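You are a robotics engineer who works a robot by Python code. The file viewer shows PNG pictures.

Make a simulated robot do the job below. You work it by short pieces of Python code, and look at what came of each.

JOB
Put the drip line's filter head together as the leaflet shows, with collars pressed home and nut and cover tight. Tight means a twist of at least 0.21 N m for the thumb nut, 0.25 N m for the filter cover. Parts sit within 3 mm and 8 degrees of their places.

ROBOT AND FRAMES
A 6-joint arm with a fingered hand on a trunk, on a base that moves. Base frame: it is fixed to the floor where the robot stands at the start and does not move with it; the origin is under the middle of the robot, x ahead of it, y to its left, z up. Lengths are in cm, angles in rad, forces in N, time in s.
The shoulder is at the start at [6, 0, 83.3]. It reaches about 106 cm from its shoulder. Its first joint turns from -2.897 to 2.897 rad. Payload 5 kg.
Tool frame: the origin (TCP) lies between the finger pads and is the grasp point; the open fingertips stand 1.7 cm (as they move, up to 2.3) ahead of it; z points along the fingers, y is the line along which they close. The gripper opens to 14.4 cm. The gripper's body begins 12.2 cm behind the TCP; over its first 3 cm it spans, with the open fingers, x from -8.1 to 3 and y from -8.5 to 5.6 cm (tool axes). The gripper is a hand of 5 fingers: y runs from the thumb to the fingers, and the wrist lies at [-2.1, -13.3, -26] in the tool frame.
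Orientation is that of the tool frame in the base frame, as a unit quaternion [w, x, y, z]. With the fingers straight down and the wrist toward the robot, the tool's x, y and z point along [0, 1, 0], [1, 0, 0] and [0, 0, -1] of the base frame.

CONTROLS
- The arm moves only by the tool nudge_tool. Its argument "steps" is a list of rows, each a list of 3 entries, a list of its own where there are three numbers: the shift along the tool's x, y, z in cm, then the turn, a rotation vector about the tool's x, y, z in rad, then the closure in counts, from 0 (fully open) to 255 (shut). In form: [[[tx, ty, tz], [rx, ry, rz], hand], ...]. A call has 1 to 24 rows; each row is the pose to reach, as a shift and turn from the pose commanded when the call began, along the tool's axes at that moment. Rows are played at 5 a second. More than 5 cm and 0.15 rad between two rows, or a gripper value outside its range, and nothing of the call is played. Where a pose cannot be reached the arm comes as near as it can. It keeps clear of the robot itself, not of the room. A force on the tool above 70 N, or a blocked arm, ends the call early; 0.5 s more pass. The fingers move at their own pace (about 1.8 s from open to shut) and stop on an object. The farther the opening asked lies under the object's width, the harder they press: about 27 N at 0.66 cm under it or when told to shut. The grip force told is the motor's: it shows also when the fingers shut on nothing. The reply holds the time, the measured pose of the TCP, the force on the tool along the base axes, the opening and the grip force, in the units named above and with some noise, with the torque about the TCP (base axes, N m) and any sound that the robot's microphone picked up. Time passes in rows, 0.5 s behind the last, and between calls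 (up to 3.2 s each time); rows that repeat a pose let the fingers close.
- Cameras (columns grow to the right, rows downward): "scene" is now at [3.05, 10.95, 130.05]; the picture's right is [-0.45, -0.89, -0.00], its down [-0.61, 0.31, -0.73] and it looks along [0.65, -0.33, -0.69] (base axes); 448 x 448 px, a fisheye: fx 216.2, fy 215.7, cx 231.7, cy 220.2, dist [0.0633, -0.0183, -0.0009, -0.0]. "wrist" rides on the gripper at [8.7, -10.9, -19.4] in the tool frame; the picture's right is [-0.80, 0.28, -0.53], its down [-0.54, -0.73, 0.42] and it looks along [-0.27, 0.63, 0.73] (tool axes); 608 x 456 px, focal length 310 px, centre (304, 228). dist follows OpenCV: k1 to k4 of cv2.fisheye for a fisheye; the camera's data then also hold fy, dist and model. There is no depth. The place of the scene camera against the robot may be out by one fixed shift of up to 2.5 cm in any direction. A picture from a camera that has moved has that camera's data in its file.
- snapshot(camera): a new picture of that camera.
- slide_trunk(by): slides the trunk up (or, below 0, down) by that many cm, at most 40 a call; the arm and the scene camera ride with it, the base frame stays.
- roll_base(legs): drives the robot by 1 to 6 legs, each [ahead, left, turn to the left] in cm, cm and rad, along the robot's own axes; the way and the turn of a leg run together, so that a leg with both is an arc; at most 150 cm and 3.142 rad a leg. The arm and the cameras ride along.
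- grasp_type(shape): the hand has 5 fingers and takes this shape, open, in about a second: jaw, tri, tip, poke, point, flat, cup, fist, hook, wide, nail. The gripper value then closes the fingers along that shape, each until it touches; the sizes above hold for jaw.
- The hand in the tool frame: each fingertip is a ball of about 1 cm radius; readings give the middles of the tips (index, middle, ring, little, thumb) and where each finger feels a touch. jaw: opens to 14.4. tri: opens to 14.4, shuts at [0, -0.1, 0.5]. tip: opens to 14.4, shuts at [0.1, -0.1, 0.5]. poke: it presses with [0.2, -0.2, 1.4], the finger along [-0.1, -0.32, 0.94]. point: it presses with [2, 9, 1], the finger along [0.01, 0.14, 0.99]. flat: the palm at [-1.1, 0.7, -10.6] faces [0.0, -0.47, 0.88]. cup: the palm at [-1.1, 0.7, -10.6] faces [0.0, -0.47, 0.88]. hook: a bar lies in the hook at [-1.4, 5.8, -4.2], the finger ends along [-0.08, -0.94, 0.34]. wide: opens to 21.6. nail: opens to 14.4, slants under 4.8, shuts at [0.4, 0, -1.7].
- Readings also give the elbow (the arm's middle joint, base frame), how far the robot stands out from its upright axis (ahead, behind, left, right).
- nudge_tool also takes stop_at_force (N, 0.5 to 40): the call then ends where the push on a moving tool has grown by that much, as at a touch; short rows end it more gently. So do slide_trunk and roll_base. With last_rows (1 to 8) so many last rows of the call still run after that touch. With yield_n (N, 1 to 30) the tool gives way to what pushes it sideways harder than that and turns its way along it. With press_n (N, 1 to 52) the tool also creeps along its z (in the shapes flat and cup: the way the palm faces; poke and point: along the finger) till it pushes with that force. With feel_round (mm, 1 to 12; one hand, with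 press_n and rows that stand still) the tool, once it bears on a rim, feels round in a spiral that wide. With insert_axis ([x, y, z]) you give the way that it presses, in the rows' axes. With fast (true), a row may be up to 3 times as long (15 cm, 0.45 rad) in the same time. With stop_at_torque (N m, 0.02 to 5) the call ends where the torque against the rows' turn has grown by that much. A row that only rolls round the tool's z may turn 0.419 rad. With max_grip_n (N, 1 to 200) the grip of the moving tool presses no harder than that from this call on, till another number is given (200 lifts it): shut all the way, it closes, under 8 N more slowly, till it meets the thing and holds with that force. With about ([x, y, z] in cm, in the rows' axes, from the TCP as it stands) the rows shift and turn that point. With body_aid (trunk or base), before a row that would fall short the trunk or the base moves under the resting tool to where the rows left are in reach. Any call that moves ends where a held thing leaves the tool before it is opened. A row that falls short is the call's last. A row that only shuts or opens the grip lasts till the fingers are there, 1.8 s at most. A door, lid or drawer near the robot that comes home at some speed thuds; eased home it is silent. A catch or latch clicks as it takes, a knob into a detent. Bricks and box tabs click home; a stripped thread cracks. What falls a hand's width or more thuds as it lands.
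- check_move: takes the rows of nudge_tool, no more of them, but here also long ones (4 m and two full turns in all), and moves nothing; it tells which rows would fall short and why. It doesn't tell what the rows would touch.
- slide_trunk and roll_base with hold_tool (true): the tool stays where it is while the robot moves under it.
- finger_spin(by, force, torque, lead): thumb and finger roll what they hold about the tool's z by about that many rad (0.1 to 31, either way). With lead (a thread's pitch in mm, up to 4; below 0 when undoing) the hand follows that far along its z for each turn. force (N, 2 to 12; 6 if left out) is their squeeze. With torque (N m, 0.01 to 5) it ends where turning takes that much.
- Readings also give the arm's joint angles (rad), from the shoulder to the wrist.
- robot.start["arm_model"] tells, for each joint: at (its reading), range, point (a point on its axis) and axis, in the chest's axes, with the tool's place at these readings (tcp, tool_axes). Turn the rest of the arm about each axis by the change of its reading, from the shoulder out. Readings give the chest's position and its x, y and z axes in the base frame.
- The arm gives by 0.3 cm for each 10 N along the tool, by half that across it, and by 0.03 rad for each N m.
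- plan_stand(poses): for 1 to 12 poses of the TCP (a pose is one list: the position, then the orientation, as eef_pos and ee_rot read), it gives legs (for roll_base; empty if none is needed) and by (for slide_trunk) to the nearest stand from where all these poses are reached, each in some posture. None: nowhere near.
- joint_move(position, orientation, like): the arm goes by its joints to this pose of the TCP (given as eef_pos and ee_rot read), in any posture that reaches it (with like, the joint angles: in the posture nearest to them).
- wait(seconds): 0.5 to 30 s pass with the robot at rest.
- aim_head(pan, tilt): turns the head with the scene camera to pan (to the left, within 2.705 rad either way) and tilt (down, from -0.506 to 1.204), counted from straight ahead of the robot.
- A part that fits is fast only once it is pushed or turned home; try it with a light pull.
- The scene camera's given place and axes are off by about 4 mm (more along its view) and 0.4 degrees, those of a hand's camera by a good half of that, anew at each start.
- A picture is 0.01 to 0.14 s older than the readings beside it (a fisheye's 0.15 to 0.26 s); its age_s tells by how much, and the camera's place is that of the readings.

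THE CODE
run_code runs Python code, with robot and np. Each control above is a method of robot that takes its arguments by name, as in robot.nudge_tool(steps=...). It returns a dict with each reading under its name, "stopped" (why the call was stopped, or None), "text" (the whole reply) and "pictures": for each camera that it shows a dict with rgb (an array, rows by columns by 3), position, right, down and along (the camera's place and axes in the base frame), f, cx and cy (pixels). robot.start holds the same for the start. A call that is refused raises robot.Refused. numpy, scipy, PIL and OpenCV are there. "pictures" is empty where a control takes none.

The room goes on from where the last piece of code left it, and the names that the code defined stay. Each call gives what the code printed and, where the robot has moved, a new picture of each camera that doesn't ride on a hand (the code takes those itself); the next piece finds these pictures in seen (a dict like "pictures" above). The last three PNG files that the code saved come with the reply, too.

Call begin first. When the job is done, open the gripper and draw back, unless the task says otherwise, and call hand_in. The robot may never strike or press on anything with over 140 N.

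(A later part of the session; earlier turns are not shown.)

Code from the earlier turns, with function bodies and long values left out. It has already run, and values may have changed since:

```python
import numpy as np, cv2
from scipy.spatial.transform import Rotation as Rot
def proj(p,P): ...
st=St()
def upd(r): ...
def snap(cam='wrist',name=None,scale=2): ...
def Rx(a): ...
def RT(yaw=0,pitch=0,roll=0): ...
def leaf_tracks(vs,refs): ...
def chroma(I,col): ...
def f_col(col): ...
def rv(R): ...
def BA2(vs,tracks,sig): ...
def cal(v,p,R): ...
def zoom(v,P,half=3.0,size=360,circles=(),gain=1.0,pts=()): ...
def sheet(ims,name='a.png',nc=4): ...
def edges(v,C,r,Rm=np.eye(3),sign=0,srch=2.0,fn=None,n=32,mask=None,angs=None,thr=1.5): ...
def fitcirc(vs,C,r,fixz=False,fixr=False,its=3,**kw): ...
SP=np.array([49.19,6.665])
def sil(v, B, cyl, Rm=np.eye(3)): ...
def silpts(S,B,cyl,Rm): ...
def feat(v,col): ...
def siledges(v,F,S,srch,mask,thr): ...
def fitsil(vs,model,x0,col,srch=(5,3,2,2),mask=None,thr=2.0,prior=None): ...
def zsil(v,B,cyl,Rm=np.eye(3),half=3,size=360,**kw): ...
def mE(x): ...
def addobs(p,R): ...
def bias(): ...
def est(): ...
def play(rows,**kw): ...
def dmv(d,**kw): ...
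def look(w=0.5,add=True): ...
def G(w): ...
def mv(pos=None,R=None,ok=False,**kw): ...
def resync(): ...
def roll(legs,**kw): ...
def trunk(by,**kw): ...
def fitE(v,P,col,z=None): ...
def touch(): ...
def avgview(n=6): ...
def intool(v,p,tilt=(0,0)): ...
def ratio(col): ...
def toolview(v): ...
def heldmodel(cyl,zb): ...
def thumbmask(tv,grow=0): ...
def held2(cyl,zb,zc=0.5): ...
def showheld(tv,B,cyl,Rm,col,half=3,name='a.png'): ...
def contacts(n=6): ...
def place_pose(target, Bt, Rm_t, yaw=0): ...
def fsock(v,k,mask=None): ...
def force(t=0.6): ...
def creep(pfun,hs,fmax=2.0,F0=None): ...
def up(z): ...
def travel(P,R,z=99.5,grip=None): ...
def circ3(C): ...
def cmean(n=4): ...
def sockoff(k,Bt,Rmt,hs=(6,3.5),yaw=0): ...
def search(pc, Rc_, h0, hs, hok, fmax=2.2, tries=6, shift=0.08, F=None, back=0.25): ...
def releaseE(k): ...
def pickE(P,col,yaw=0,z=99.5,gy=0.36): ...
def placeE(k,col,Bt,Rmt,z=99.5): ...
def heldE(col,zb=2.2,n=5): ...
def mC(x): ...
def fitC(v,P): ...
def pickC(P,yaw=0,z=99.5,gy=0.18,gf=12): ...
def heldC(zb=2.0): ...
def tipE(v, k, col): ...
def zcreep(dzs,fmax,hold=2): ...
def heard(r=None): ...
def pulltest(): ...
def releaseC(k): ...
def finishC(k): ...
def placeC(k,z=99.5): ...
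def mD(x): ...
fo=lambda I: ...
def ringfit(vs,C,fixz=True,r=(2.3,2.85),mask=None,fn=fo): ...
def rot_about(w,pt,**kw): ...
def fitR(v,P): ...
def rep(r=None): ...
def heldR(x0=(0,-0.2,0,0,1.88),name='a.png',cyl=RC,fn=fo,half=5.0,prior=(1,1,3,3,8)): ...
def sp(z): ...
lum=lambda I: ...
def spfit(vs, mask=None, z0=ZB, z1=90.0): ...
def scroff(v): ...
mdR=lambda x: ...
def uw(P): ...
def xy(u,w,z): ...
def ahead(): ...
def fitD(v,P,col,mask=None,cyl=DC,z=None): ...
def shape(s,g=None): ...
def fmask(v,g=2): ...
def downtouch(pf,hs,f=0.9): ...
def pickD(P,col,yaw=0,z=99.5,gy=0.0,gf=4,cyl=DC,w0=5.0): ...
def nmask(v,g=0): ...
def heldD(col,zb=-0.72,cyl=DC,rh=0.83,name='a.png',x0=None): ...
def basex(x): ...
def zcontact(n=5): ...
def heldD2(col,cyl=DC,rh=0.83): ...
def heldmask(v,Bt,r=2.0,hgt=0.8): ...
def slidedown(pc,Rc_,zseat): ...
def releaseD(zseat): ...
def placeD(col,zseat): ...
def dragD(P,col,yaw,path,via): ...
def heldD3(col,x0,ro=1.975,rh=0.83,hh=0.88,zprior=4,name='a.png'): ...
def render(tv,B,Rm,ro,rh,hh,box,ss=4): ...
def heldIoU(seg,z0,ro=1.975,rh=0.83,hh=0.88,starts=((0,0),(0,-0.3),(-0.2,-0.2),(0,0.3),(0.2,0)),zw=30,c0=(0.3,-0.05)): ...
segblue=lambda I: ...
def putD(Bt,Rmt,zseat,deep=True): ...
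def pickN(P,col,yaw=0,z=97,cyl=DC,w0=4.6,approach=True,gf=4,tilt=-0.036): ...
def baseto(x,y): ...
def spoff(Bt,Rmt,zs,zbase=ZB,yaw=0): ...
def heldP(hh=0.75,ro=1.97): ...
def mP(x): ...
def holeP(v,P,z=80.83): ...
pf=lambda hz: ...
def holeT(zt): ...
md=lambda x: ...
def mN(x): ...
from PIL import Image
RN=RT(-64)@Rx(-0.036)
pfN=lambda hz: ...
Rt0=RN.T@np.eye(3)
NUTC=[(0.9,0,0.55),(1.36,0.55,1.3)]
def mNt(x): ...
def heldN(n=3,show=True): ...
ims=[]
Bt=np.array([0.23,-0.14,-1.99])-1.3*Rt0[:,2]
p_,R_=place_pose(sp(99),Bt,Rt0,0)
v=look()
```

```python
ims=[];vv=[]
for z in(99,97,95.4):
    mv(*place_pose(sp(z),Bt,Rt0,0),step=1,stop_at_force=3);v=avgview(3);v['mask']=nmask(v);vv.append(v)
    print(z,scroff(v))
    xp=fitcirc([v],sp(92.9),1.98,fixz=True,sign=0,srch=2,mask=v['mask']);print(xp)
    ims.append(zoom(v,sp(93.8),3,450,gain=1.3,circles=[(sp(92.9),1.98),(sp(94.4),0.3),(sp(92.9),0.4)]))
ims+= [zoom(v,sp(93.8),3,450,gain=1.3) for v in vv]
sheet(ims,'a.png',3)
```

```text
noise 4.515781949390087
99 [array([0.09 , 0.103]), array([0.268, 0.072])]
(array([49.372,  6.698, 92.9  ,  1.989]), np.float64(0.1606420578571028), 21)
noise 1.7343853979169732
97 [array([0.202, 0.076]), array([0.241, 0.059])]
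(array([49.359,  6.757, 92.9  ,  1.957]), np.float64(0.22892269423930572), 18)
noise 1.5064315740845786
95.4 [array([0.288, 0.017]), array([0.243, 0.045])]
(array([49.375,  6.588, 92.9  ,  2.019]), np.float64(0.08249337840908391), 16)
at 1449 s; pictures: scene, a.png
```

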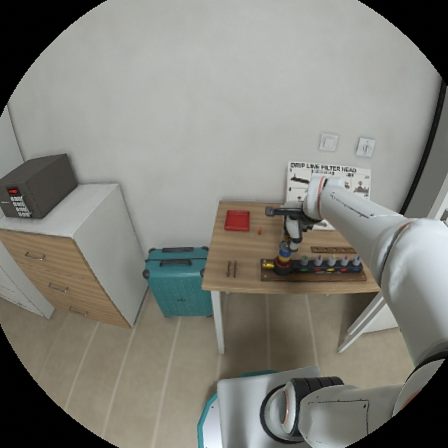

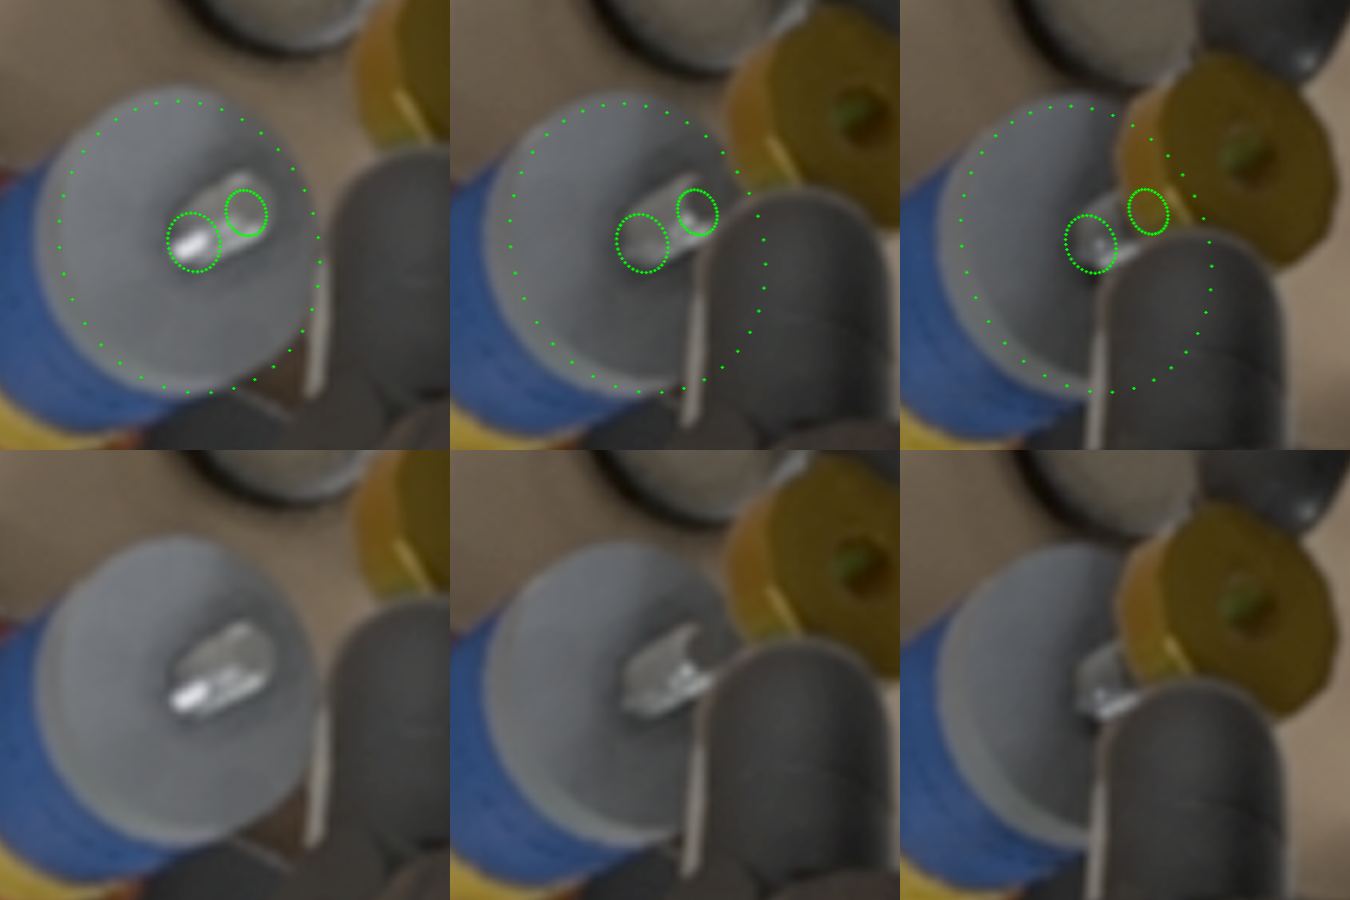

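```python
SO=np.array([0.18,0.03,0])
ims=[zoom(v,sp(93.7),1.6,600,gain=1.3,circles=[(sp(92.9)+SO,0.4),(sp(94.4)+SO,0.3),(sp(94.25)+SO,0.4)]) for v in vv[:2]]+[zoom(v,sp(93.7),1.6,600,gain=1.3) for v in vv[:2]]
sheet(ims,'a.png',2)
for v in vv:
    print(fitsil([v],lambda x:(np.r_[x[:2],92.3],[(x[2],0,0.6)],np.eye(3)),np.r_[SP[:2]+SO[:2],1.98],'grey',prior=(0.1,0.1,3),srch=(3,2,2)))
```

```text
(array([49.291,  6.694,  2.06 ]), 0.13, 44)
(array([49.382,  6.744,  1.945]), 0.08, 37)
(array([49.337,  6.618,  2.029]), 0.08, 26)
at 1449 s; pictures: a.png
```

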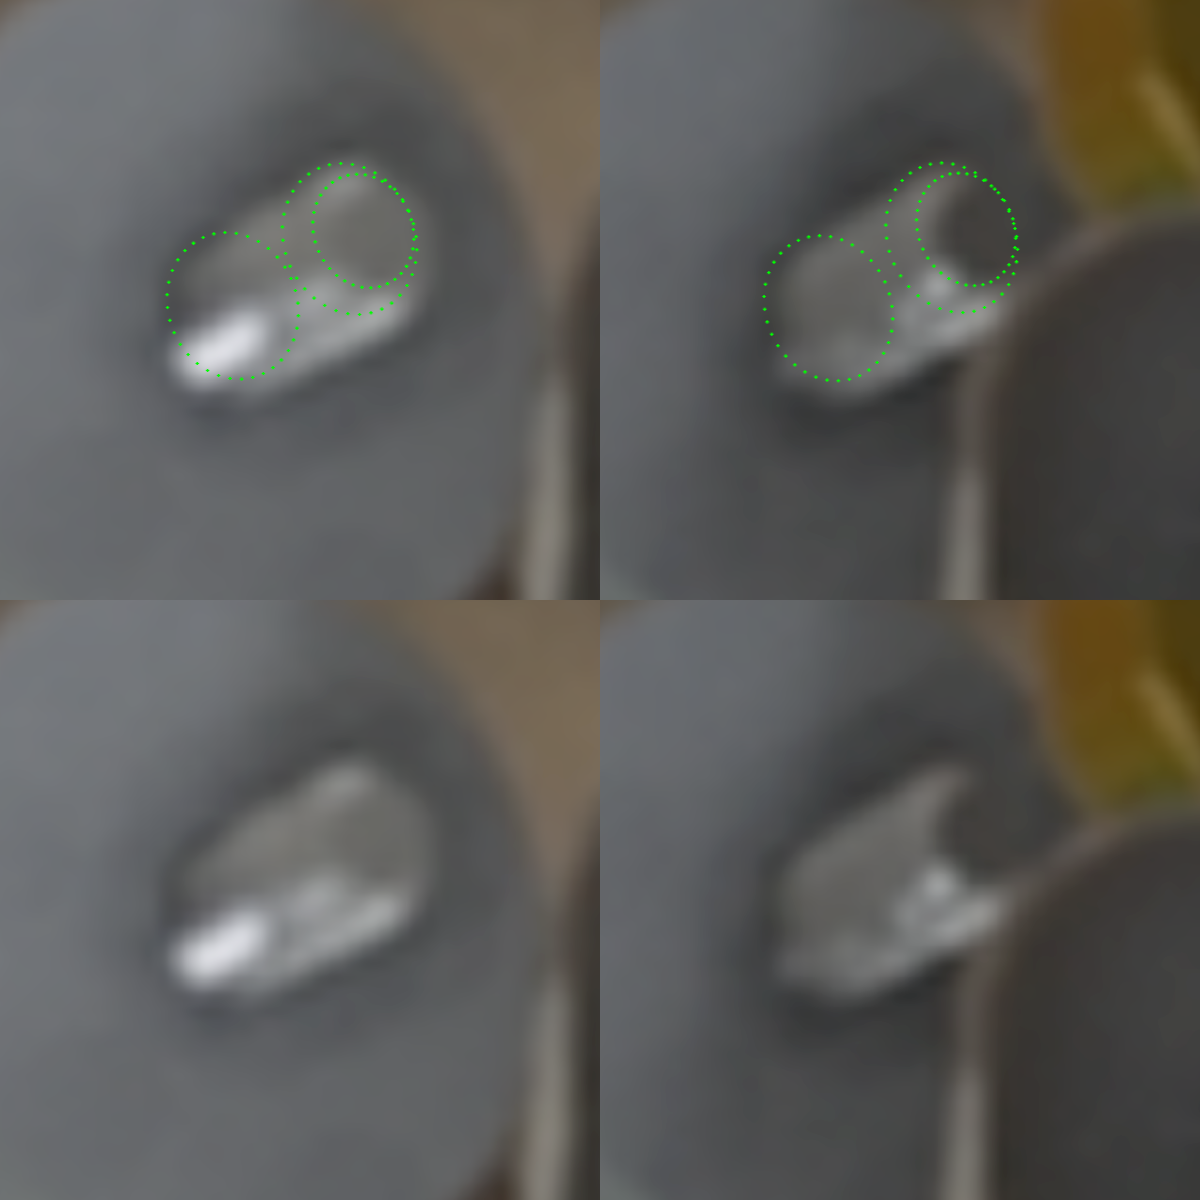

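```python
SO=np.array([0.16,-0.03,0])
pfS=lambda hz:place_pose(sp(94.4+hz)+SO,Bt,Rt0,0)
mv(*pfS(0.6),step=0.5,stop_at_force=3)
F0=force(1.0);print(F0)
hz,F=creep(pfS,[0.35,0.2,0.1,0,-0.1,-0.2,-0.3,-0.4,-0.5,-0.6,-0.7,-0.85,-1.0,-1.15,-1.3],fmax=1.6,F0=F0)
print(hz,F);rep();y,x,tv=heldN(show=False);v=avgview(3)
sheet([zoom(v,sp(94.2),3,600,gain=1.4)],'a.png',1)
```

```text
[ 0.13  0.19 -0.81]
0.35 [-0.26 -0.09  0.77] 2.11 4.9 []
0.2 [-0.96 -0.31  0.42] 2.11 4.8 []
0.1 [-2.14  0.19  2.43] 2.12 4.9 []
0.1 [-2.14  0.19  2.43]
93.81 w 2.12 gf 4.9 [-2.01, 0.38, 1.62] [[0.41, 1.88, -1.59], [-1.17, -0.37, -8.0], [0.31, -2.38, -1.79]] [[0.6, 1.18, -1.6], None, [0.23, -1.46, -1.82]] None
noise 1.437106523831292
hole [ 0.248 -0.151 -1.99   0.283] 0.08691148532025604 34 sil [ 0.064  0.096 -1.589  0.012 -0.062] 0.16 42
noise 3.3878404688565507
at 1454 s; pictures: scene, a.png
```

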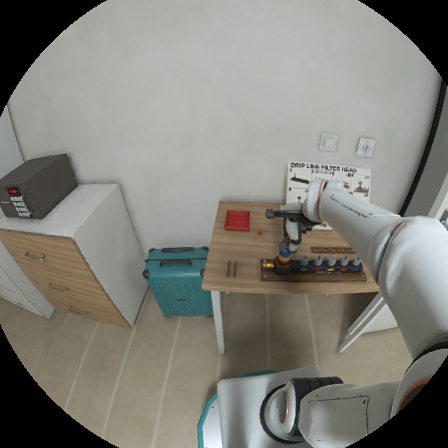

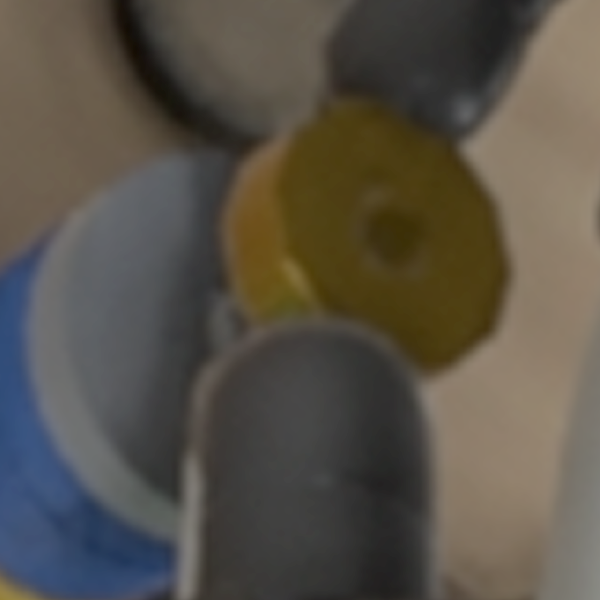

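```python
mv(*pfS(0.35),step=0.4);print(force(1.0))
SO=np.array([0.06,-0.03,0])
mv(*pfS(0.35),step=0.4);F0=force(1.0);print(F0)
hz,F=creep(pfS,[0.2,0.1,0,-0.1,-0.2,-0.3,-0.4,-0.5,-0.6,-0.7,-0.85,-1.0,-1.15,-1.3],fmax=1.8,F0=F0)
print(hz,F,force(1.0));rep();y,x,tv=heldN(show=False);v=avgview(3)
sheet([zoom(v,sp(94.2),3,600,gain=1.4)],'a.png',1)
```

```text
[-0.25 -0.01 -0.6 ]
[-0.27  0.   -0.35]
0.2 [0.21 0.06 0.  ] 2.09 5.3 []
0.1 [ 0.08 -0.57 -0.23] 2.09 4.6 []
0 [ 0.07  0.22 -0.25] 2.09 5.1 []
-0.1 [ 0.35 -0.12 -0.17] 2.09 4.8 []
-0.2 [ 0.83  0.   -0.34] 2.09 5.2 []
-0.3 [ 0.17  0.48 -0.64] 2.09 5.0 []
-0.4 [0.61 0.23 0.19] 2.09 5.1 []
-0.5 [ 0.48  0.12 -0.02] 2.1 5.0 []
-0.6 [ 0.14 -0.34 -0.14] 2.1 4.7 []
-0.7 [ 0.5  -0.12 -0.3 ] 2.1 4.7 []
-0.85 [ 0.88 -1.11 -0.53] 2.1 5.3 []
-1.0 [0.37 0.29 0.75] 2.1 4.4 []
-1.15 [-0.38 -0.29  2.14] 2.1 5.3 []
-1.15 [-0.38 -0.29  2.14] [-0.37 -0.12  2.08]
92.57 w 2.1 gf 5.0 [-0.37, -0.12, 2.08] [[0.4, 1.9, -1.61], [-1.17, -0.37, -8.0], [0.35, -2.41, -1.84]] [[0.52, 1.22, -1.61], None, [0.22, -1.62, -1.75]] None
noise 1.3317558370941962
hole [ 0.131 -0.064 -1.99   0.35 ] 0.08380763294780508 15 sil [ 0.073  0.07  -1.621 -0.021 -0.064] 0.12 43
noise 3.2507935186177526
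at 1469 s; pictures: scene, a.png
```

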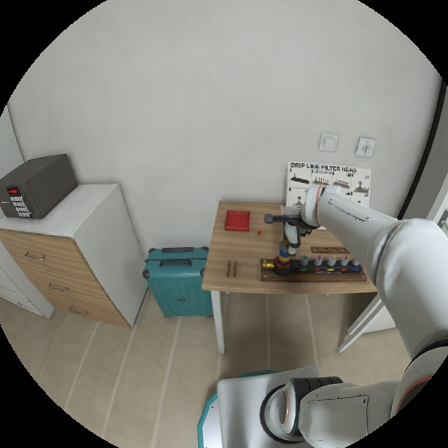

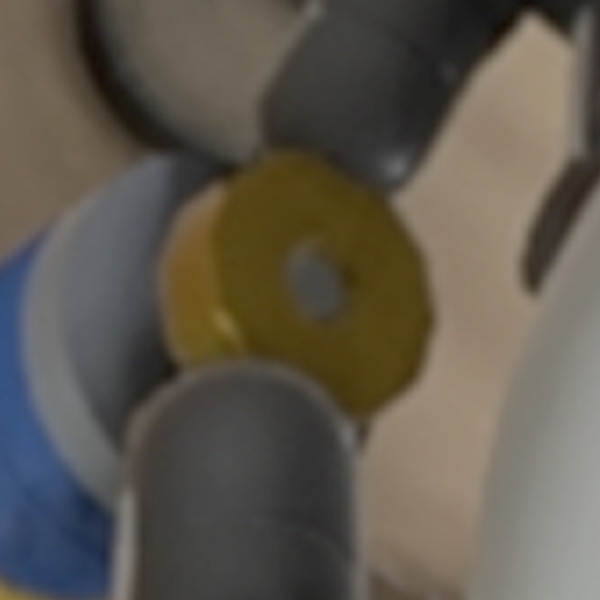

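```python
def nutview(v,P=None): 
    return zoom(v,sp(94.0)+SO,2.6,450,gain=1.5)
vA0=v
r=upd(robot.finger_spin(by=3.1,force=5,torque=0.12,lead=1.25));print(r['text']);resync();st.grip=G(r['gripper_width'])
v=avgview(3);print(st.r['mean force']);sheet([nutview(vA0),nutview(v)],'a.png',2)
```

```text
time: 1481.6
eef_pos: [49.3, 6.42, 92.48]
ee_rot: [0.015, 0.765, 0.644, 0.01]
ft_force: [-0.2, -0.5, -0.1]
ft_torque: [0.01, -0.02, 0.0]
gripper_width: 2.85
grasp_force: 0.1
shape: nail
fingertips: [[0.84, 2.35, -1.62], [-1.23, -0.31, -7.01], [-3.52, -0.85, -8.17], [-5.25, -0.98, -9.08], [-0.04, -2.74, -1.78]]
joint angles: [0.211, -0.279, 0.0, 2.246, -0.094, 0.572, -0.229]
elbow: [-3.4, 15.15, 130.34]
trunk travel left (down, up): [-36.2, 22.8]
robot x, y, heading: [-3.48, 14.17, -0.003]
stands out: [61.4, 31.9, 31.9, 31.9]
chest position: [-3.76, 14.04, 95.1]
chest axes: [[1.0, -0.0039, -0.0004], [0.0039, 1.0, -0.0003], [0.0004, 0.0003, 1.0]]
head pan, tilt: [-0.098, 0.651]
fingers rolled: 3.072
strokes: 6
noise 1.2108085483268616
[0.24, 0.01, -0.2]
at 1482 s; pictures: scene, a.png
```

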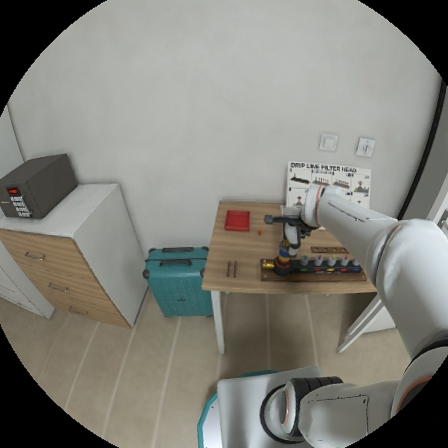

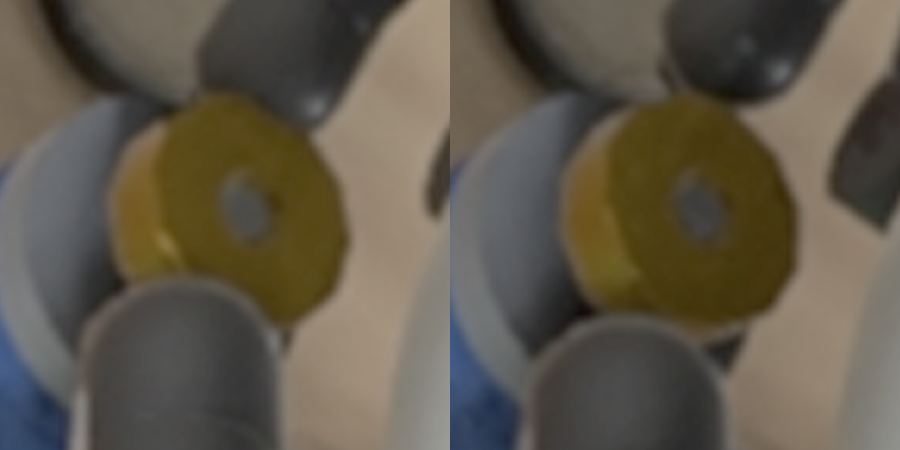

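```python
def nutz(v):
    v['mask']=nmask(v)
    xp,m,n=fitsil([v],lambda x:(np.r_[x[:2],92.3],[(2.0,0,0.6)],np.eye(3)),np.r_[SP[:2]+[0.15,0.0]],'grey',srch=(3,2,2))
    C0=SP[:2]+[0.15,0]
    x,m2,n2=fitsil([v],lambda x:(np.r_[C0+x[1]*np.array([-0.55,0.83])*0+x[1]*np.array([0.88,0.48]),x[0]-1.3],[(x[2],0.55,1.3)],np.eye(3)),[94.5,0,1.36],'brass',srch=(4,3,2,2))
    print('plate',xp,m,'nut top',x,m2,n2);return x
def spin(by,**kw):
    r=upd(robot.finger_spin(by=by,**kw));resync();st.grip=G(r['gripper_width'])
    print([l for l in r['text'].split('\n') if not any(l.startswith(k) for k in('time','ee_rot','shape','joint','elbow','trunk','robot','stands','chest','head'))],r['stopped']);return r
nutz(vA0);nutz(v);vA1=v
r=spin(6.28,force=5,torque=0.12,lead=1.25)
v=avgview(3);print(st.r['mean force']);nutz(v);sheet([nutview(vA0),nutview(vA1),nutview(v)],'a.png',3)
```

```text
plate [49.217  6.728] 0.14 nut top [94.526 -0.083  1.349] 0.16 40
plate [49.3    6.662] 0.17 nut top [94.545 -0.086  1.345] 0.22 55
['eef_pos: [49.32, 6.45, 92.51]', 'ft_force: [-1.0, 0.3, 0.4]', 'mean force: [0.25, -0.17, 0.31]', 'ft_torque: [-0.01, 0.01, -0.02]', 'gripper_width: 2.84', 'grasp_force: 0.0', 'fingertips: [[1.01, 2.41, -1.54], [-1.2, -0.5, -6.5], [-3.48, -0.87, -7.56], [-5.14, -0.99, -8.57], [-0.55, -2.68, -1.83]]', 'fingers rolled: 6.248', 'strokes: 12'] None
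noise 3.548906755207328
[0.07, -0.3, 0.08]
plate [49.262  6.675] 0.21 nut top [94.361 -0.107  1.356] 0.18 54
at 1509 s; pictures: scene, a.png
```

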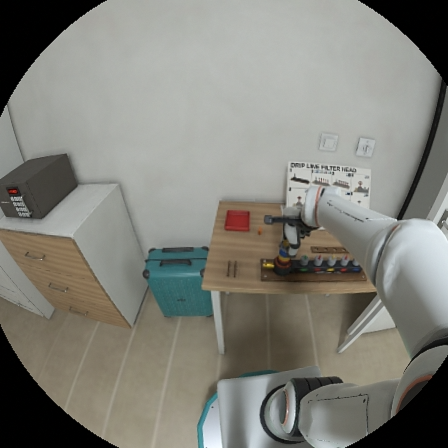

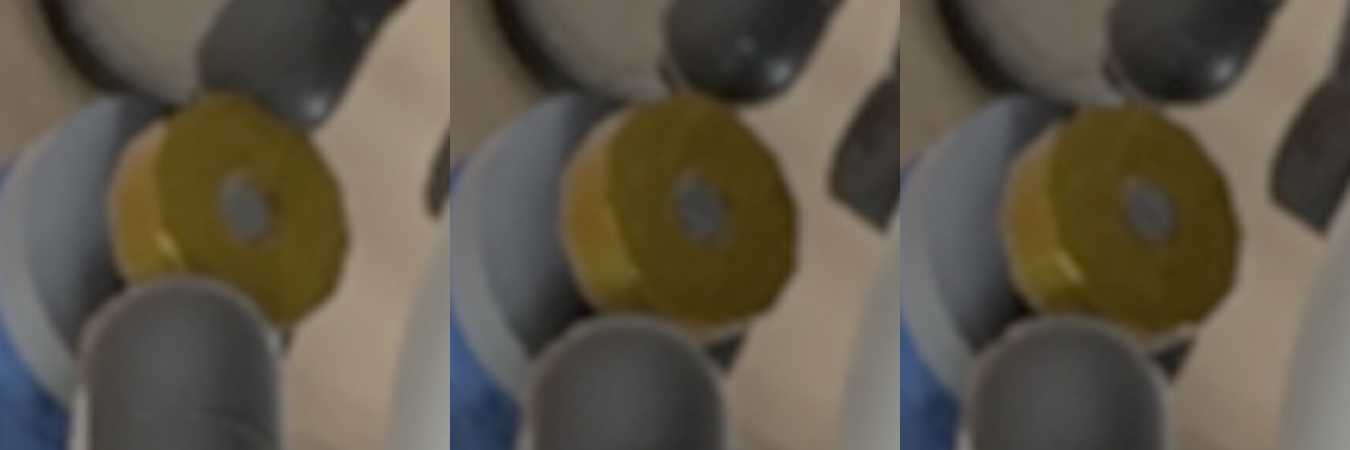

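```python
vA2=v;print(est()[0],st.r['eef_pos'])
r=spin(6.28,force=5,torque=0.12,lead=1.25)
v=avgview(3);print(st.r['mean force'],est()[0]);nutz(v);sheet([nutview(vA1),nutview(vA2),nutview(v)],'a.png',3)
```

```text
[49.325  6.433 92.45 ] [49.32, 6.44, 92.52]
['eef_pos: [49.38, 6.45, 92.27]', 'ft_force: [-0.4, 0.6, -0.1]', 'mean force: [-0.03, -0.26, 0.08]', 'ft_torque: [0.02, 0.03, 0.03]', 'gripper_width: 2.88', 'grasp_force: 0.1', 'fingertips: [[0.96, 2.42, -1.59], [-1.3, -0.56, -6.65], [-3.64, -0.95, -7.73], [-5.13, -1.09, -8.73], [-0.4, -2.78, -1.72]]', 'touch: [-, -, -, -, [-0.02, -2.1, -0.72]]', 'fingers rolled: 6.266', 'strokes: 12'] None
noise 1.7704549579940463
[-0.35, -0.03, 0.13] [49.355  6.38  92.337]
plate [49.316  6.651] 0.25 nut top [94.304 -0.099  1.354] 0.17 57
at 1536 s; pictures: scene, a.png
```

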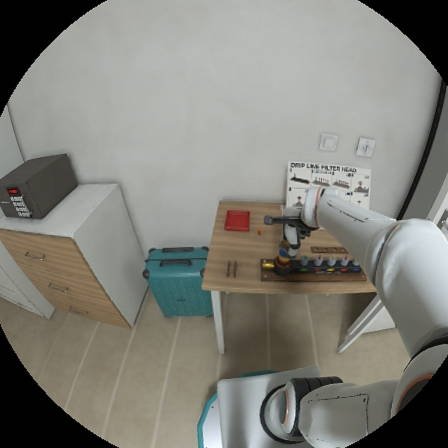

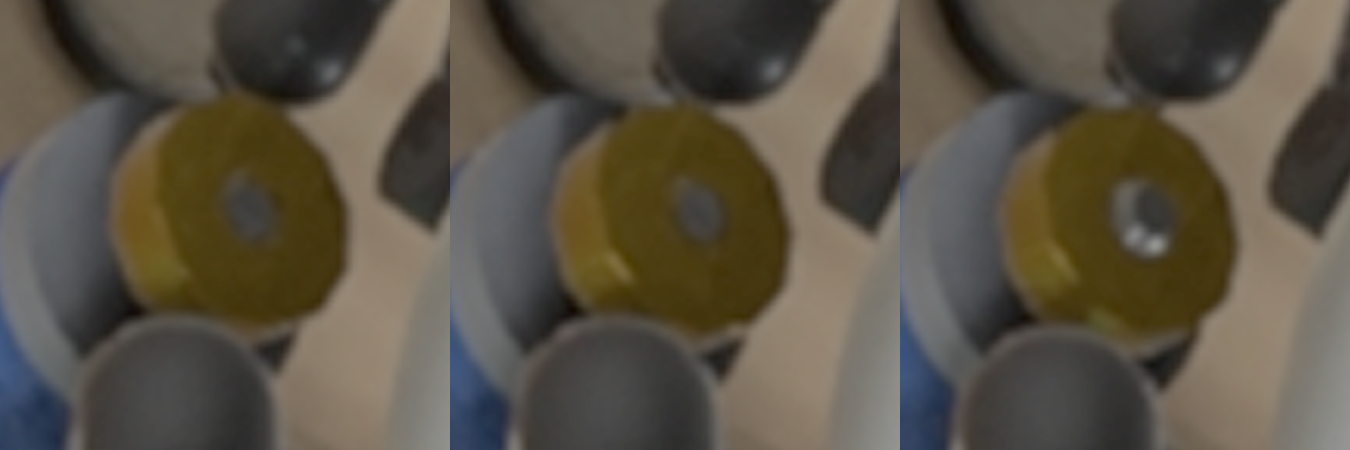

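```python
vA3=v
dmv([0,0,0.05],quiet=True,hold=2);rep()
r=spin(4.0,force=6,torque=0.12,lead=0.01)
v=avgview(3);print(st.r['mean force'],est()[0]);nutz(v);sheet([nutview(vA2),nutview(vA3),nutview(v)],'a.png',3)
```

```text
92.39 w 2.96 gf 0.0 [-2.75, 0.26, 0.34] [[0.26, 2.45, -1.64], [-1.22, -0.56, -6.89], [0.31, -2.71, -1.66]] [None, None, [0.24, -1.99, -0.52]] None
['eef_pos: [49.21, 6.38, 92.22]', 'ft_force: [-2.8, -0.8, 1.6]', 'mean force: [-2.57, 0.17, -0.04]', 'ft_torque: [0.02, -0.02, -0.02]', 'gripper_width: 2.61', 'grasp_force: 5.6', 'fingertips: [[0.41, 2.12, -1.74], [-1.16, -0.52, -7.72], [-3.54, -0.97, -8.66], [-5.1, -1.0, -9.53], [0.31, -2.71, -1.66]]', 'touch: [[0.51, 1.31, -1.58], -, -, -, [0.12, -1.83, -0.6]]', 'fingers rolled: 0.0', 'strokes: 0', 'stopped: the grip shut on nothing'] the grip shut on nothing
noise 2.8910415994042316
[-3.15, -0.02, 1.6] [49.21  6.38 92.22]
plate [49.276  6.633] 0.21 nut top [94.245 -0.128  1.345] 0.15 50
at 1540 s; pictures: scene, a.png
```

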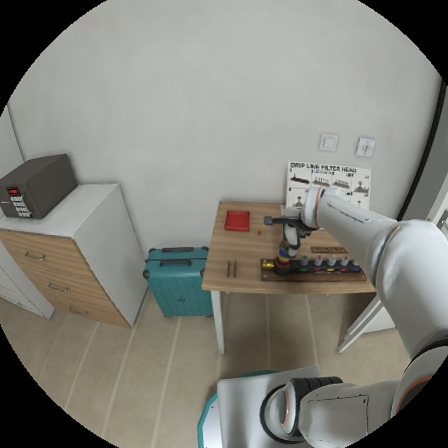

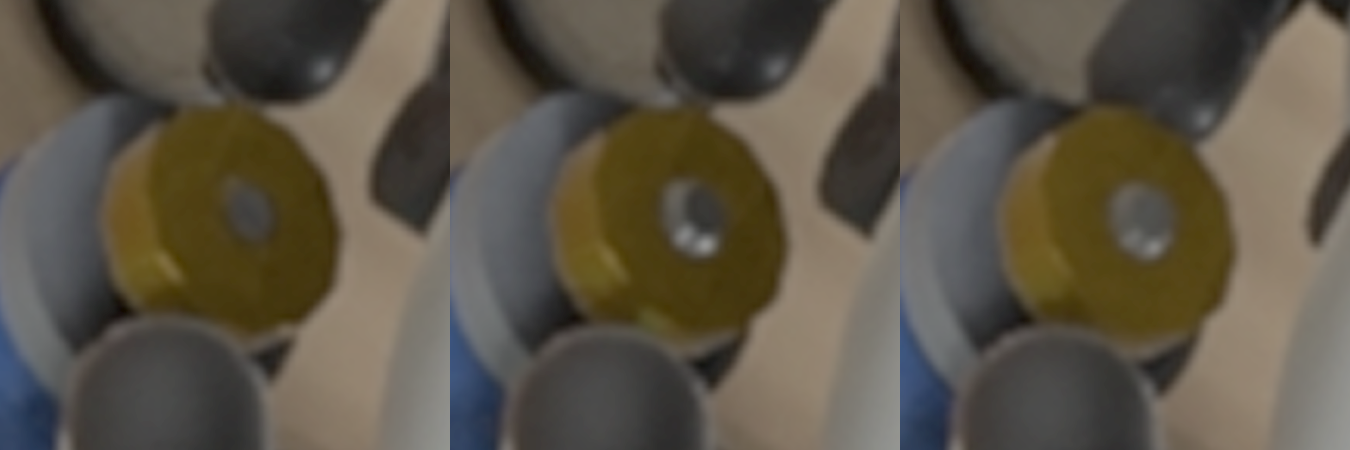

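```python
play([[[0,0,0],[0,0,0],G(4.0)]]*3);rep()
dmv([0,0,1.0],quiet=True,hold=2,step=0.4);rep()
dmv([0,0,5.0],quiet=True,step=2)
shape('tip',G(4.0));play([[[0,0,0],[0,0,0],G(4.0)]]*4);rep();print(st.r['fingertips'])
play([[[0,0,0],[0,0,0],G(2.7)]]*4);T,C=contacts(3);print(T,st.r['gripper_width'])
play([[[0,0,0],[0,0,0],G(4.0)]]*4)
v=avgview(3);Image.fromarray(v['rgb']).save('w.png');nutz(v);print(scroff(v))
sheet([zoom(v,sp(93.5),3.5,600,gain=1.4)],'a.png',1)
```

```text
92.24 w 4.07 gf 0.1 [-0.82, 0.22, 0.3] [[0.24, 3.09, -1.71], [-1.24, -0.55, -6.73], [0.21, -3.3, -1.82]] None None
93.23 w 4.07 gf 0.0 [0.08, -0.05, 0.11] [[0.24, 3.09, -1.71], [-1.24, -0.55, -6.73], [0.21, -3.3, -1.82]] None None
98.27 w 4.0 gf 0.1 [0.02, -0.28, 0.02] [[0.01, 3.02, 0.59], [-1.2, -0.53, -6.75], [-0.05, -3.08, 0.39]] None None
[[0.01, 3.02, 0.59], [-1.2, -0.53, -6.75], [-3.43, -0.97, -7.79], [-5.09, -1.21, -8.78], [-0.05, -3.08, 0.39]]
[[-0.05  2.35  0.62]
 [-1.24 -0.61 -6.74]
 [-3.54 -1.   -7.94]
 [-5.09 -1.21 -8.78]
 [ 0.01 -2.52  0.49]] 2.37
noise 1.1832163918239365
plate [49.263  6.715] 0.2 nut top [94.23  -0.09   1.356] 0.11 40
[array([0.027, 0.115]), array([0.177, 0.033])]
at 1557 s; pictures: scene, w.png, a.png
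```

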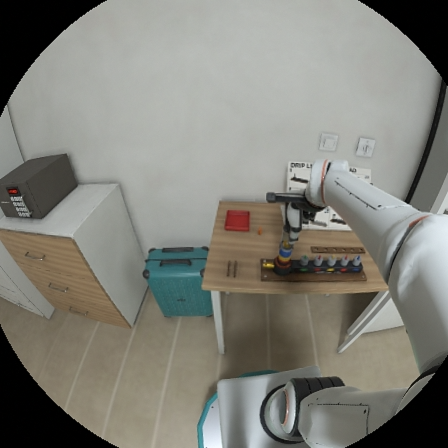

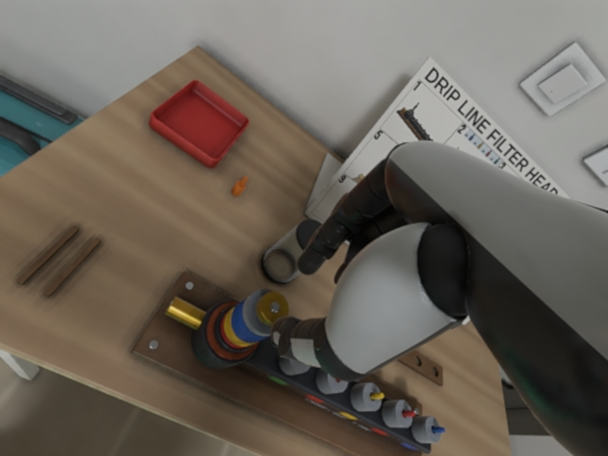

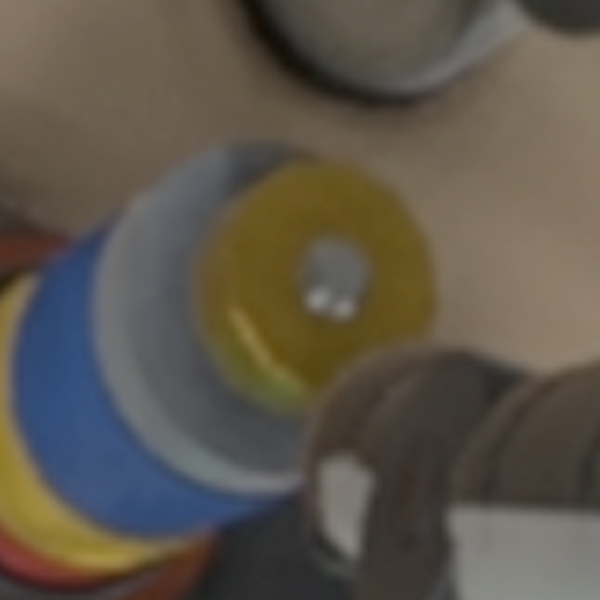

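```python
AX_=np.array([49.25,6.69])
mv(np.r_[AX_,96.5],RT(0),step=1,stop_at_force=3)
mv(np.r_[AX_,94.55],RT(0),step=0.5,stop_at_force=2.5);print(force());rep()
play([[[0,0,0],[0,0,0],255]]*3,max_grip_n=4);print(force());rep();zcontact()
v=avgview(3);sheet([zoom(v,sp(93.8),3.5,600,gain=1.4)],'a.png',1)
```

```text
[-0.01 -0.57  0.12]
94.54 w 3.56 gf 0.1 [-0.01, -0.57, 0.12] [[-0.04, 3.0, 0.59], [-1.24, -0.68, -6.64], [0.05, -3.13, 0.49]] None None
[ 0.53 -1.26  0.32]
94.54 w 2.03 gf 3.6 [0.53, -1.26, 0.32] [[0.0, 2.06, 0.64], [-1.18, -0.41, -7.82], [0.02, -2.27, 0.38]] [[0.17, 1.12, 0.65], None, [-0.09, -1.45, 0.37]] None
contacts [ 0.186  1.214  0.606 -0.122 -1.402  0.372]
noise 2.242215807487531
at 1565 s; pictures: scene, a.png
```

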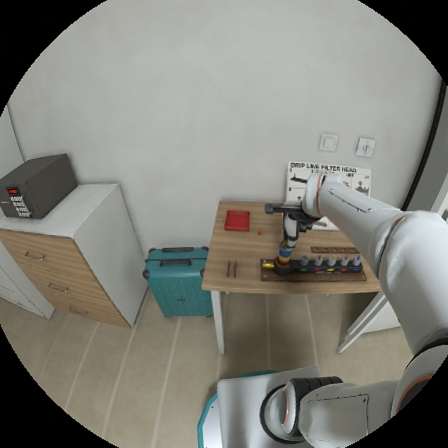

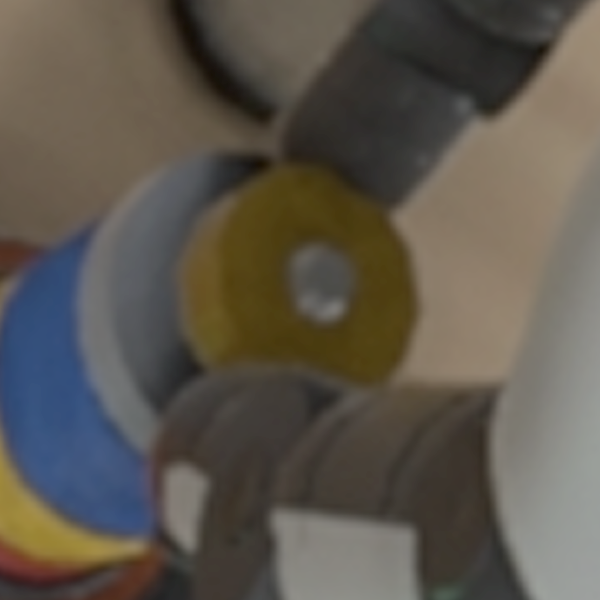

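```python
play([[[0,0,0],[0,0,0],G(3.6)]]*3)
AX_=np.array([49.24,6.66]);RTI=RT(0)@Rx(-0.03)
mv(np.r_[AX_,94.44],RTI,step=0.5,hold=3);print(force());rep()
play([[[0,0,0],[0,0,0],255]]*3,max_grip_n=4);print(force());rep();zcontact(3)
vA4=avgview(3)
play([[[0,0,0],[0,0,0],G(3.4)]]*2,max_grip_n=30)
r=spin(5.0,force=6,torque=0.10)
v=avgview(3);print(st.r['mean force'],est()[0]);sheet([nutview(vA3),nutview(vA4),nutview(v)],'a.png',3)
```

```text
[-0.12 -0.06  0.03]
94.45 w 3.56 gf 0.1 [-0.12, -0.06, 0.03] [[-0.05, 2.8, 0.58], [-1.19, -0.59, -6.7], [0.07, -2.97, 0.55]] None None
[-1.2   0.19  0.24]
94.45 w 2.14 gf 3.9 [-1.2, 0.19, 0.24] [[0.0, 2.12, 0.66], [-1.18, -0.45, -7.73], [0.01, -2.37, 0.49]] [[0.19, 1.33, 0.54], None, [-0.06, -1.38, 0.55]] None
contacts [ 0.197  1.333  0.607 -0.107 -1.37   0.527]
noise 1.3008740977416837
['eef_pos: [49.19, 6.59, 94.54]', 'ft_force: [-0.2, -0.8, 0.3]', 'mean force: [-0.43, 0.05, 0.07]', 'ft_torque: [0.0, -0.03, 0.0]', 'gripper_width: 2.53', 'grasp_force: 0.1', 'fingertips: [[0.81, 2.34, 0.5], [-1.26, -0.37, -7.29], [-3.61, -0.96, -8.29], [-5.21, -0.98, -9.26], [-0.9, -2.42, 0.52]]', 'fingers rolled: 4.992', 'strokes: 8'] None
noise 2.2560449472772266
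[0.4, 0.13, 0.16] [49.206  6.634 94.472]
at 1594 s; pictures: scene, a.png
```

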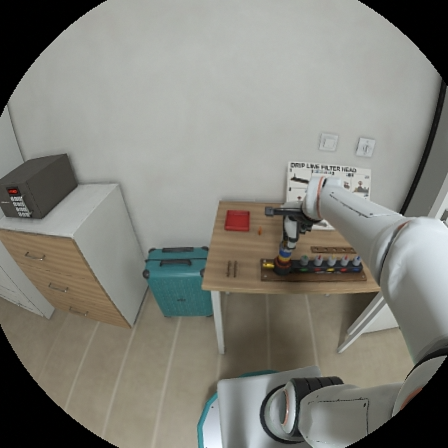

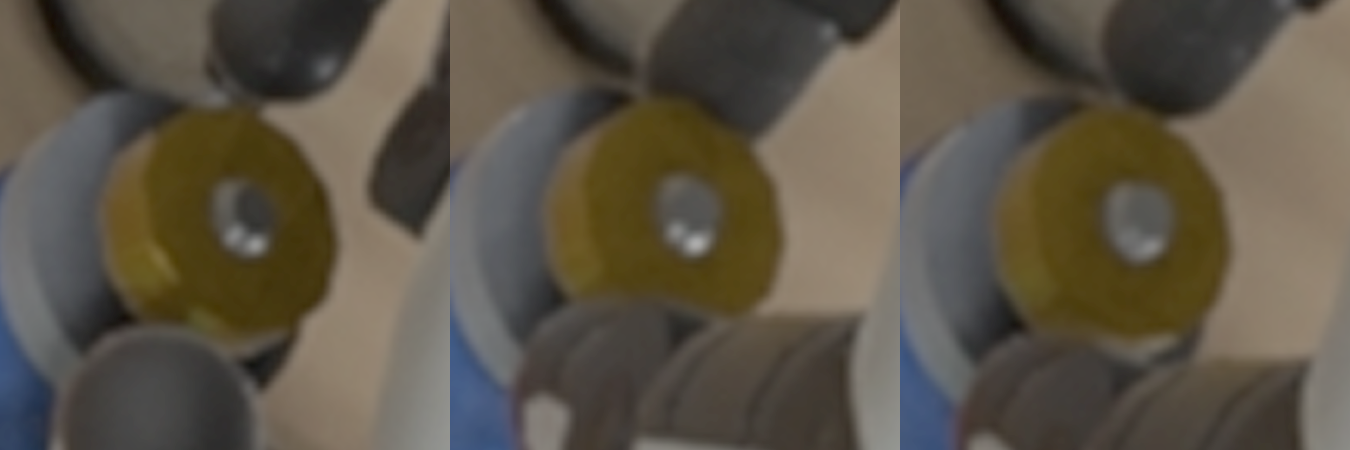

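```python
def nutz2(v):
    m=np.zeros((456,608),np.uint8);tv=toolview(v)
    for i,dirn,r_ in((0,np.array([0,0.3,-0.95]),16),(4,np.array([0,-0.3,-0.95]),22)):
        for s in(0,0.7,1.4,2.1,2.8,3.5):
            u=proj(tv,tv['tips'][i]+s*dirn);cv2.circle(m,tuple(u.astype(int)),r_,1,-1)
    v['mask']=m;C0=SP[:2]+[0.15,0]
    xp,m,n=fitsil([v],lambda x:(np.r_[x[:2],92.3],[(2.0,0,0.6)],np.eye(3)),C0,'grey',srch=(3,2,2))
    x,m2,n2=fitsil([v],lambda x:(np.r_[C0+x[1]*np.array([0.88,0.48]),x[0]-1.3],[(x[2],0.55,1.3)],np.eye(3)),[94.2,0,1.36],'brass',srch=(4,3,2,2))
    print('plate',xp,m,'nut top',x,m2,n2);return x
nutz2(vA4);nutz2(v);vA5=v
r=spin(4.0,force=8,torque=0.10)
v=avgview(3);print(st.r['mean force'],est()[0]);nutz2(v);sheet([nutview(vA4),nutview(vA5),nutview(v)],'a.png',3)
```

```text
plate [49.243  6.793] 0.21 nut top [94.195 -0.078  1.351] 0.18 27
plate [49.119  6.751] 0.09 nut top [94.116 -0.127  1.35 ] 0.15 36
['eef_pos: [48.6, 8.61, 94.93]', 'ft_force: [-0.5, 0.1, 0.3]', 'ft_torque: [0.01, -0.01, 0.0]', 'gripper_width: 3.82', 'grasp_force: 0.0', 'fingertips: [[-0.01, 2.78, 0.47], [-1.34, -0.45, -6.71], [-3.45, -0.99, -7.9], [-5.15, -1.13, -8.81], [0.01, -3.0, 0.49]]', 'fingers rolled: 2.391', 'strokes: 3', 'stopped: it turns too hard, or the strokes slip, at about 0.00 N m'] it turns too hard, or the strokes slip, at about 0.00 N m
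noise 1.8655452199990852
[-0.59, -0.23, -0.5] [48.615  8.639 94.98 ]
plate [49.139  6.713] 0.13 nut top [94.161  0.126  1.115] 0.2 39
at 1633 s; pictures: scene, a.png
```

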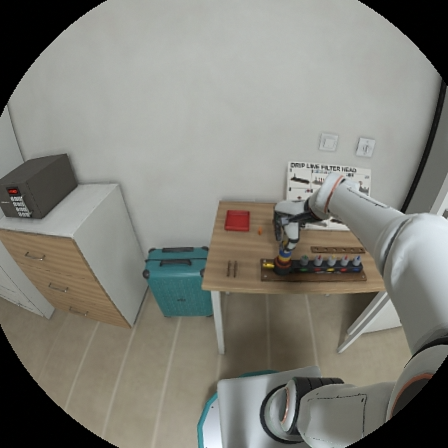

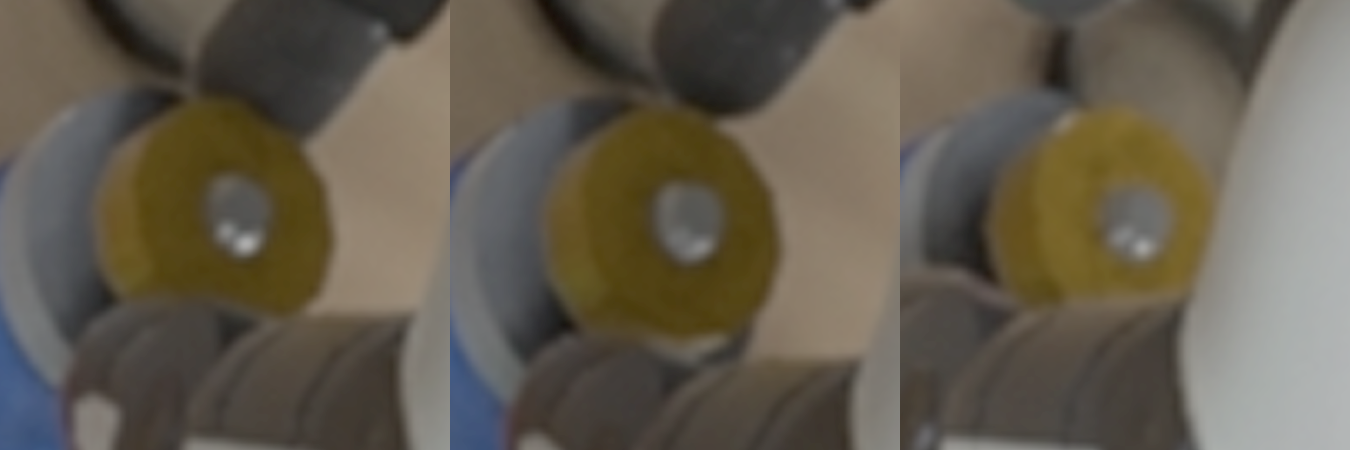

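```python
print(r['text'])
p,R=est();print(p,uw(p),Rot.from_matrix(R@RT(0).T).as_rotvec())
Image.fromarray(v['rgb']).save('w.png')
s=snap('scene');Image.fromarray(s['rgb'][150:310,200:400]).resize((1000,800),Image.LANCZOS).save('s.png')
```

```text
time: 1632.9
eef_pos: [48.6, 8.61, 94.93]
ee_rot: [0.015, 0.643, 0.766, 0.012]
ft_force: [-0.5, 0.1, 0.3]
ft_torque: [0.01, -0.01, 0.0]
gripper_width: 3.82
grasp_force: 0.0
shape: tip
fingertips: [[-0.01, 2.78, 0.47], [-1.34, -0.45, -6.71], [-3.45, -0.99, -7.9], [-5.15, -1.13, -8.81], [0.01, -3.0, 0.49]]
joint angles: [0.286, -0.283, 0.0, 2.189, 0.274, 0.764, -0.956]
elbow: [-3.77, 15.66, 130.42]
trunk travel left (down, up): [-36.2, 22.8]
robot x, y, heading: [-3.48, 14.17, -0.003]
stands out: [58.5, 31.9, 31.9, 31.9]
chest position: [-3.75, 14.03, 95.1]
chest axes: [[1.0, -0.0039, -0.0004], [0.0039, 1.0, -0.0002], [0.0004, 0.0002, 1.0]]
head pan, tilt: [-0.098, 0.651]
fingers rolled: 2.391
strokes: 3
stopped: it turns too hard, or the strokes slip, at about 0.00 N m
[48.615  8.639 94.98 ] [46.435 16.787 94.98 ] [-0.007 -0.038  0.344]
at 1633 s; pictures: w.png, s.png
```

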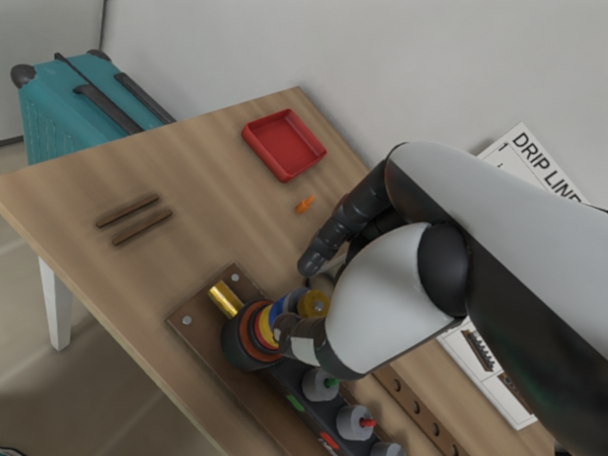

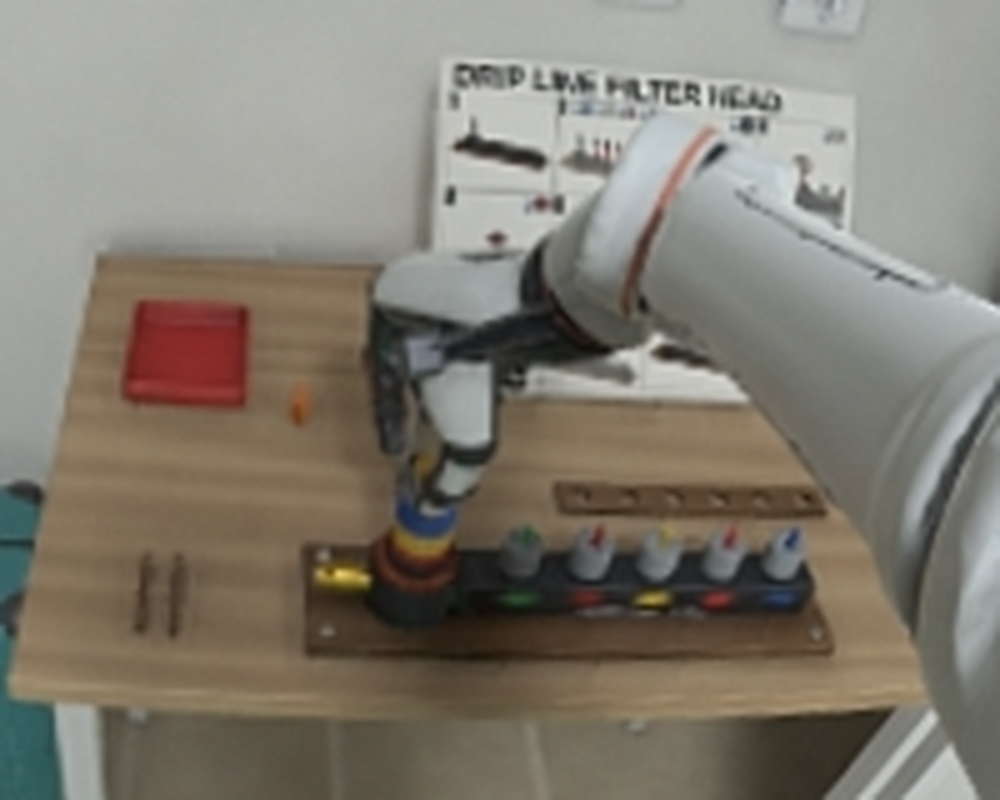

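```python
dmv([0,0,4.5],quiet=True,step=1)
shape('tri',G(4.0));play([[[0,0,0],[0,0,0],G(4.0)]]*5);print(st.r['fingertips'])
NCT=np.array([0.0,0.15,0.55]);ZG=93.95
def pfT(yaw,dz=0,ax=None):
    ax=AX_ if ax is None else ax
    R=RT(yaw)@Rx(-0.03);return np.r_[ax,ZG+dz]-R@NCT,R
AX_=np.array([49.22,6.68])
mv(*pfT(15,4),step=1);v=avgview(3);nutz2(v);print(scroff(v));ims=[nutview(v)]
mv(*pfT(15,1.5),step=1,stop_at_force=3)
mv(*pfT(15,0),step=0.5,stop_at_force=2.5);print(force());rep()
play([[[0,0,0],[0,0,0],255]]*3,max_grip_n=5);print(force());rep()
T,C=contacts(4);print(T[[0,1,4]],np.mean([[c[0],c[1],c[4]] for c in C if c and c[0] and c[1] and c[4]],0))
v=avgview(3);ims.append(nutview(v));sheet(ims,'a.png',2)
```

```text
[[1.26, 3.0, 0.4], [-1.28, 3.04, 0.48], [-3.45, -0.99, -7.9], [-5.12, -1.18, -8.76], [0.01, -3.09, 0.5]]
noise 1.0839445716090643
plate [49.124  6.779] 0.16 nut top [94.028 -0.08   1.358] 0.11 40
[array([0.079, 0.088]), array([0.119, 0.075])]
[-0.54 -0.19  0.06]
94.48 w 3.91 gf 0.1 [-0.54, -0.19, 0.06] [[1.26, 3.0, 0.4], [-1.28, 3.04, 0.48], [0.01, -3.09, 0.5]] None None
[-0.55 -0.09  1.04]
94.5 w 1.77 gf 3.2 [-0.55, -0.09, 1.04] [[1.24, 1.67, 0.52], [-1.3, 1.64, 0.55], [0.19, -1.92, 0.27]] [None, None, [0.0, -1.19, 0.4]] None
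numpy/_core/fromnumeric.py:3860: RuntimeWarning: Mean of empty slice.
  return _methods._mean(a, axis=axis, dtype=dtype,
numpy/_core/_methods.py:144: RuntimeWarning: invalid value encountered in scalar divide
  ret = ret.dtype.type(ret / rcount)
[[ 1.24   1.67   0.52 ]
 [-1.29   1.57   0.485]
 [ 0.19  -1.92   0.27 ]] nan
noise 1.155077485960911
at 1649 s; pictures: scene, a.png
```

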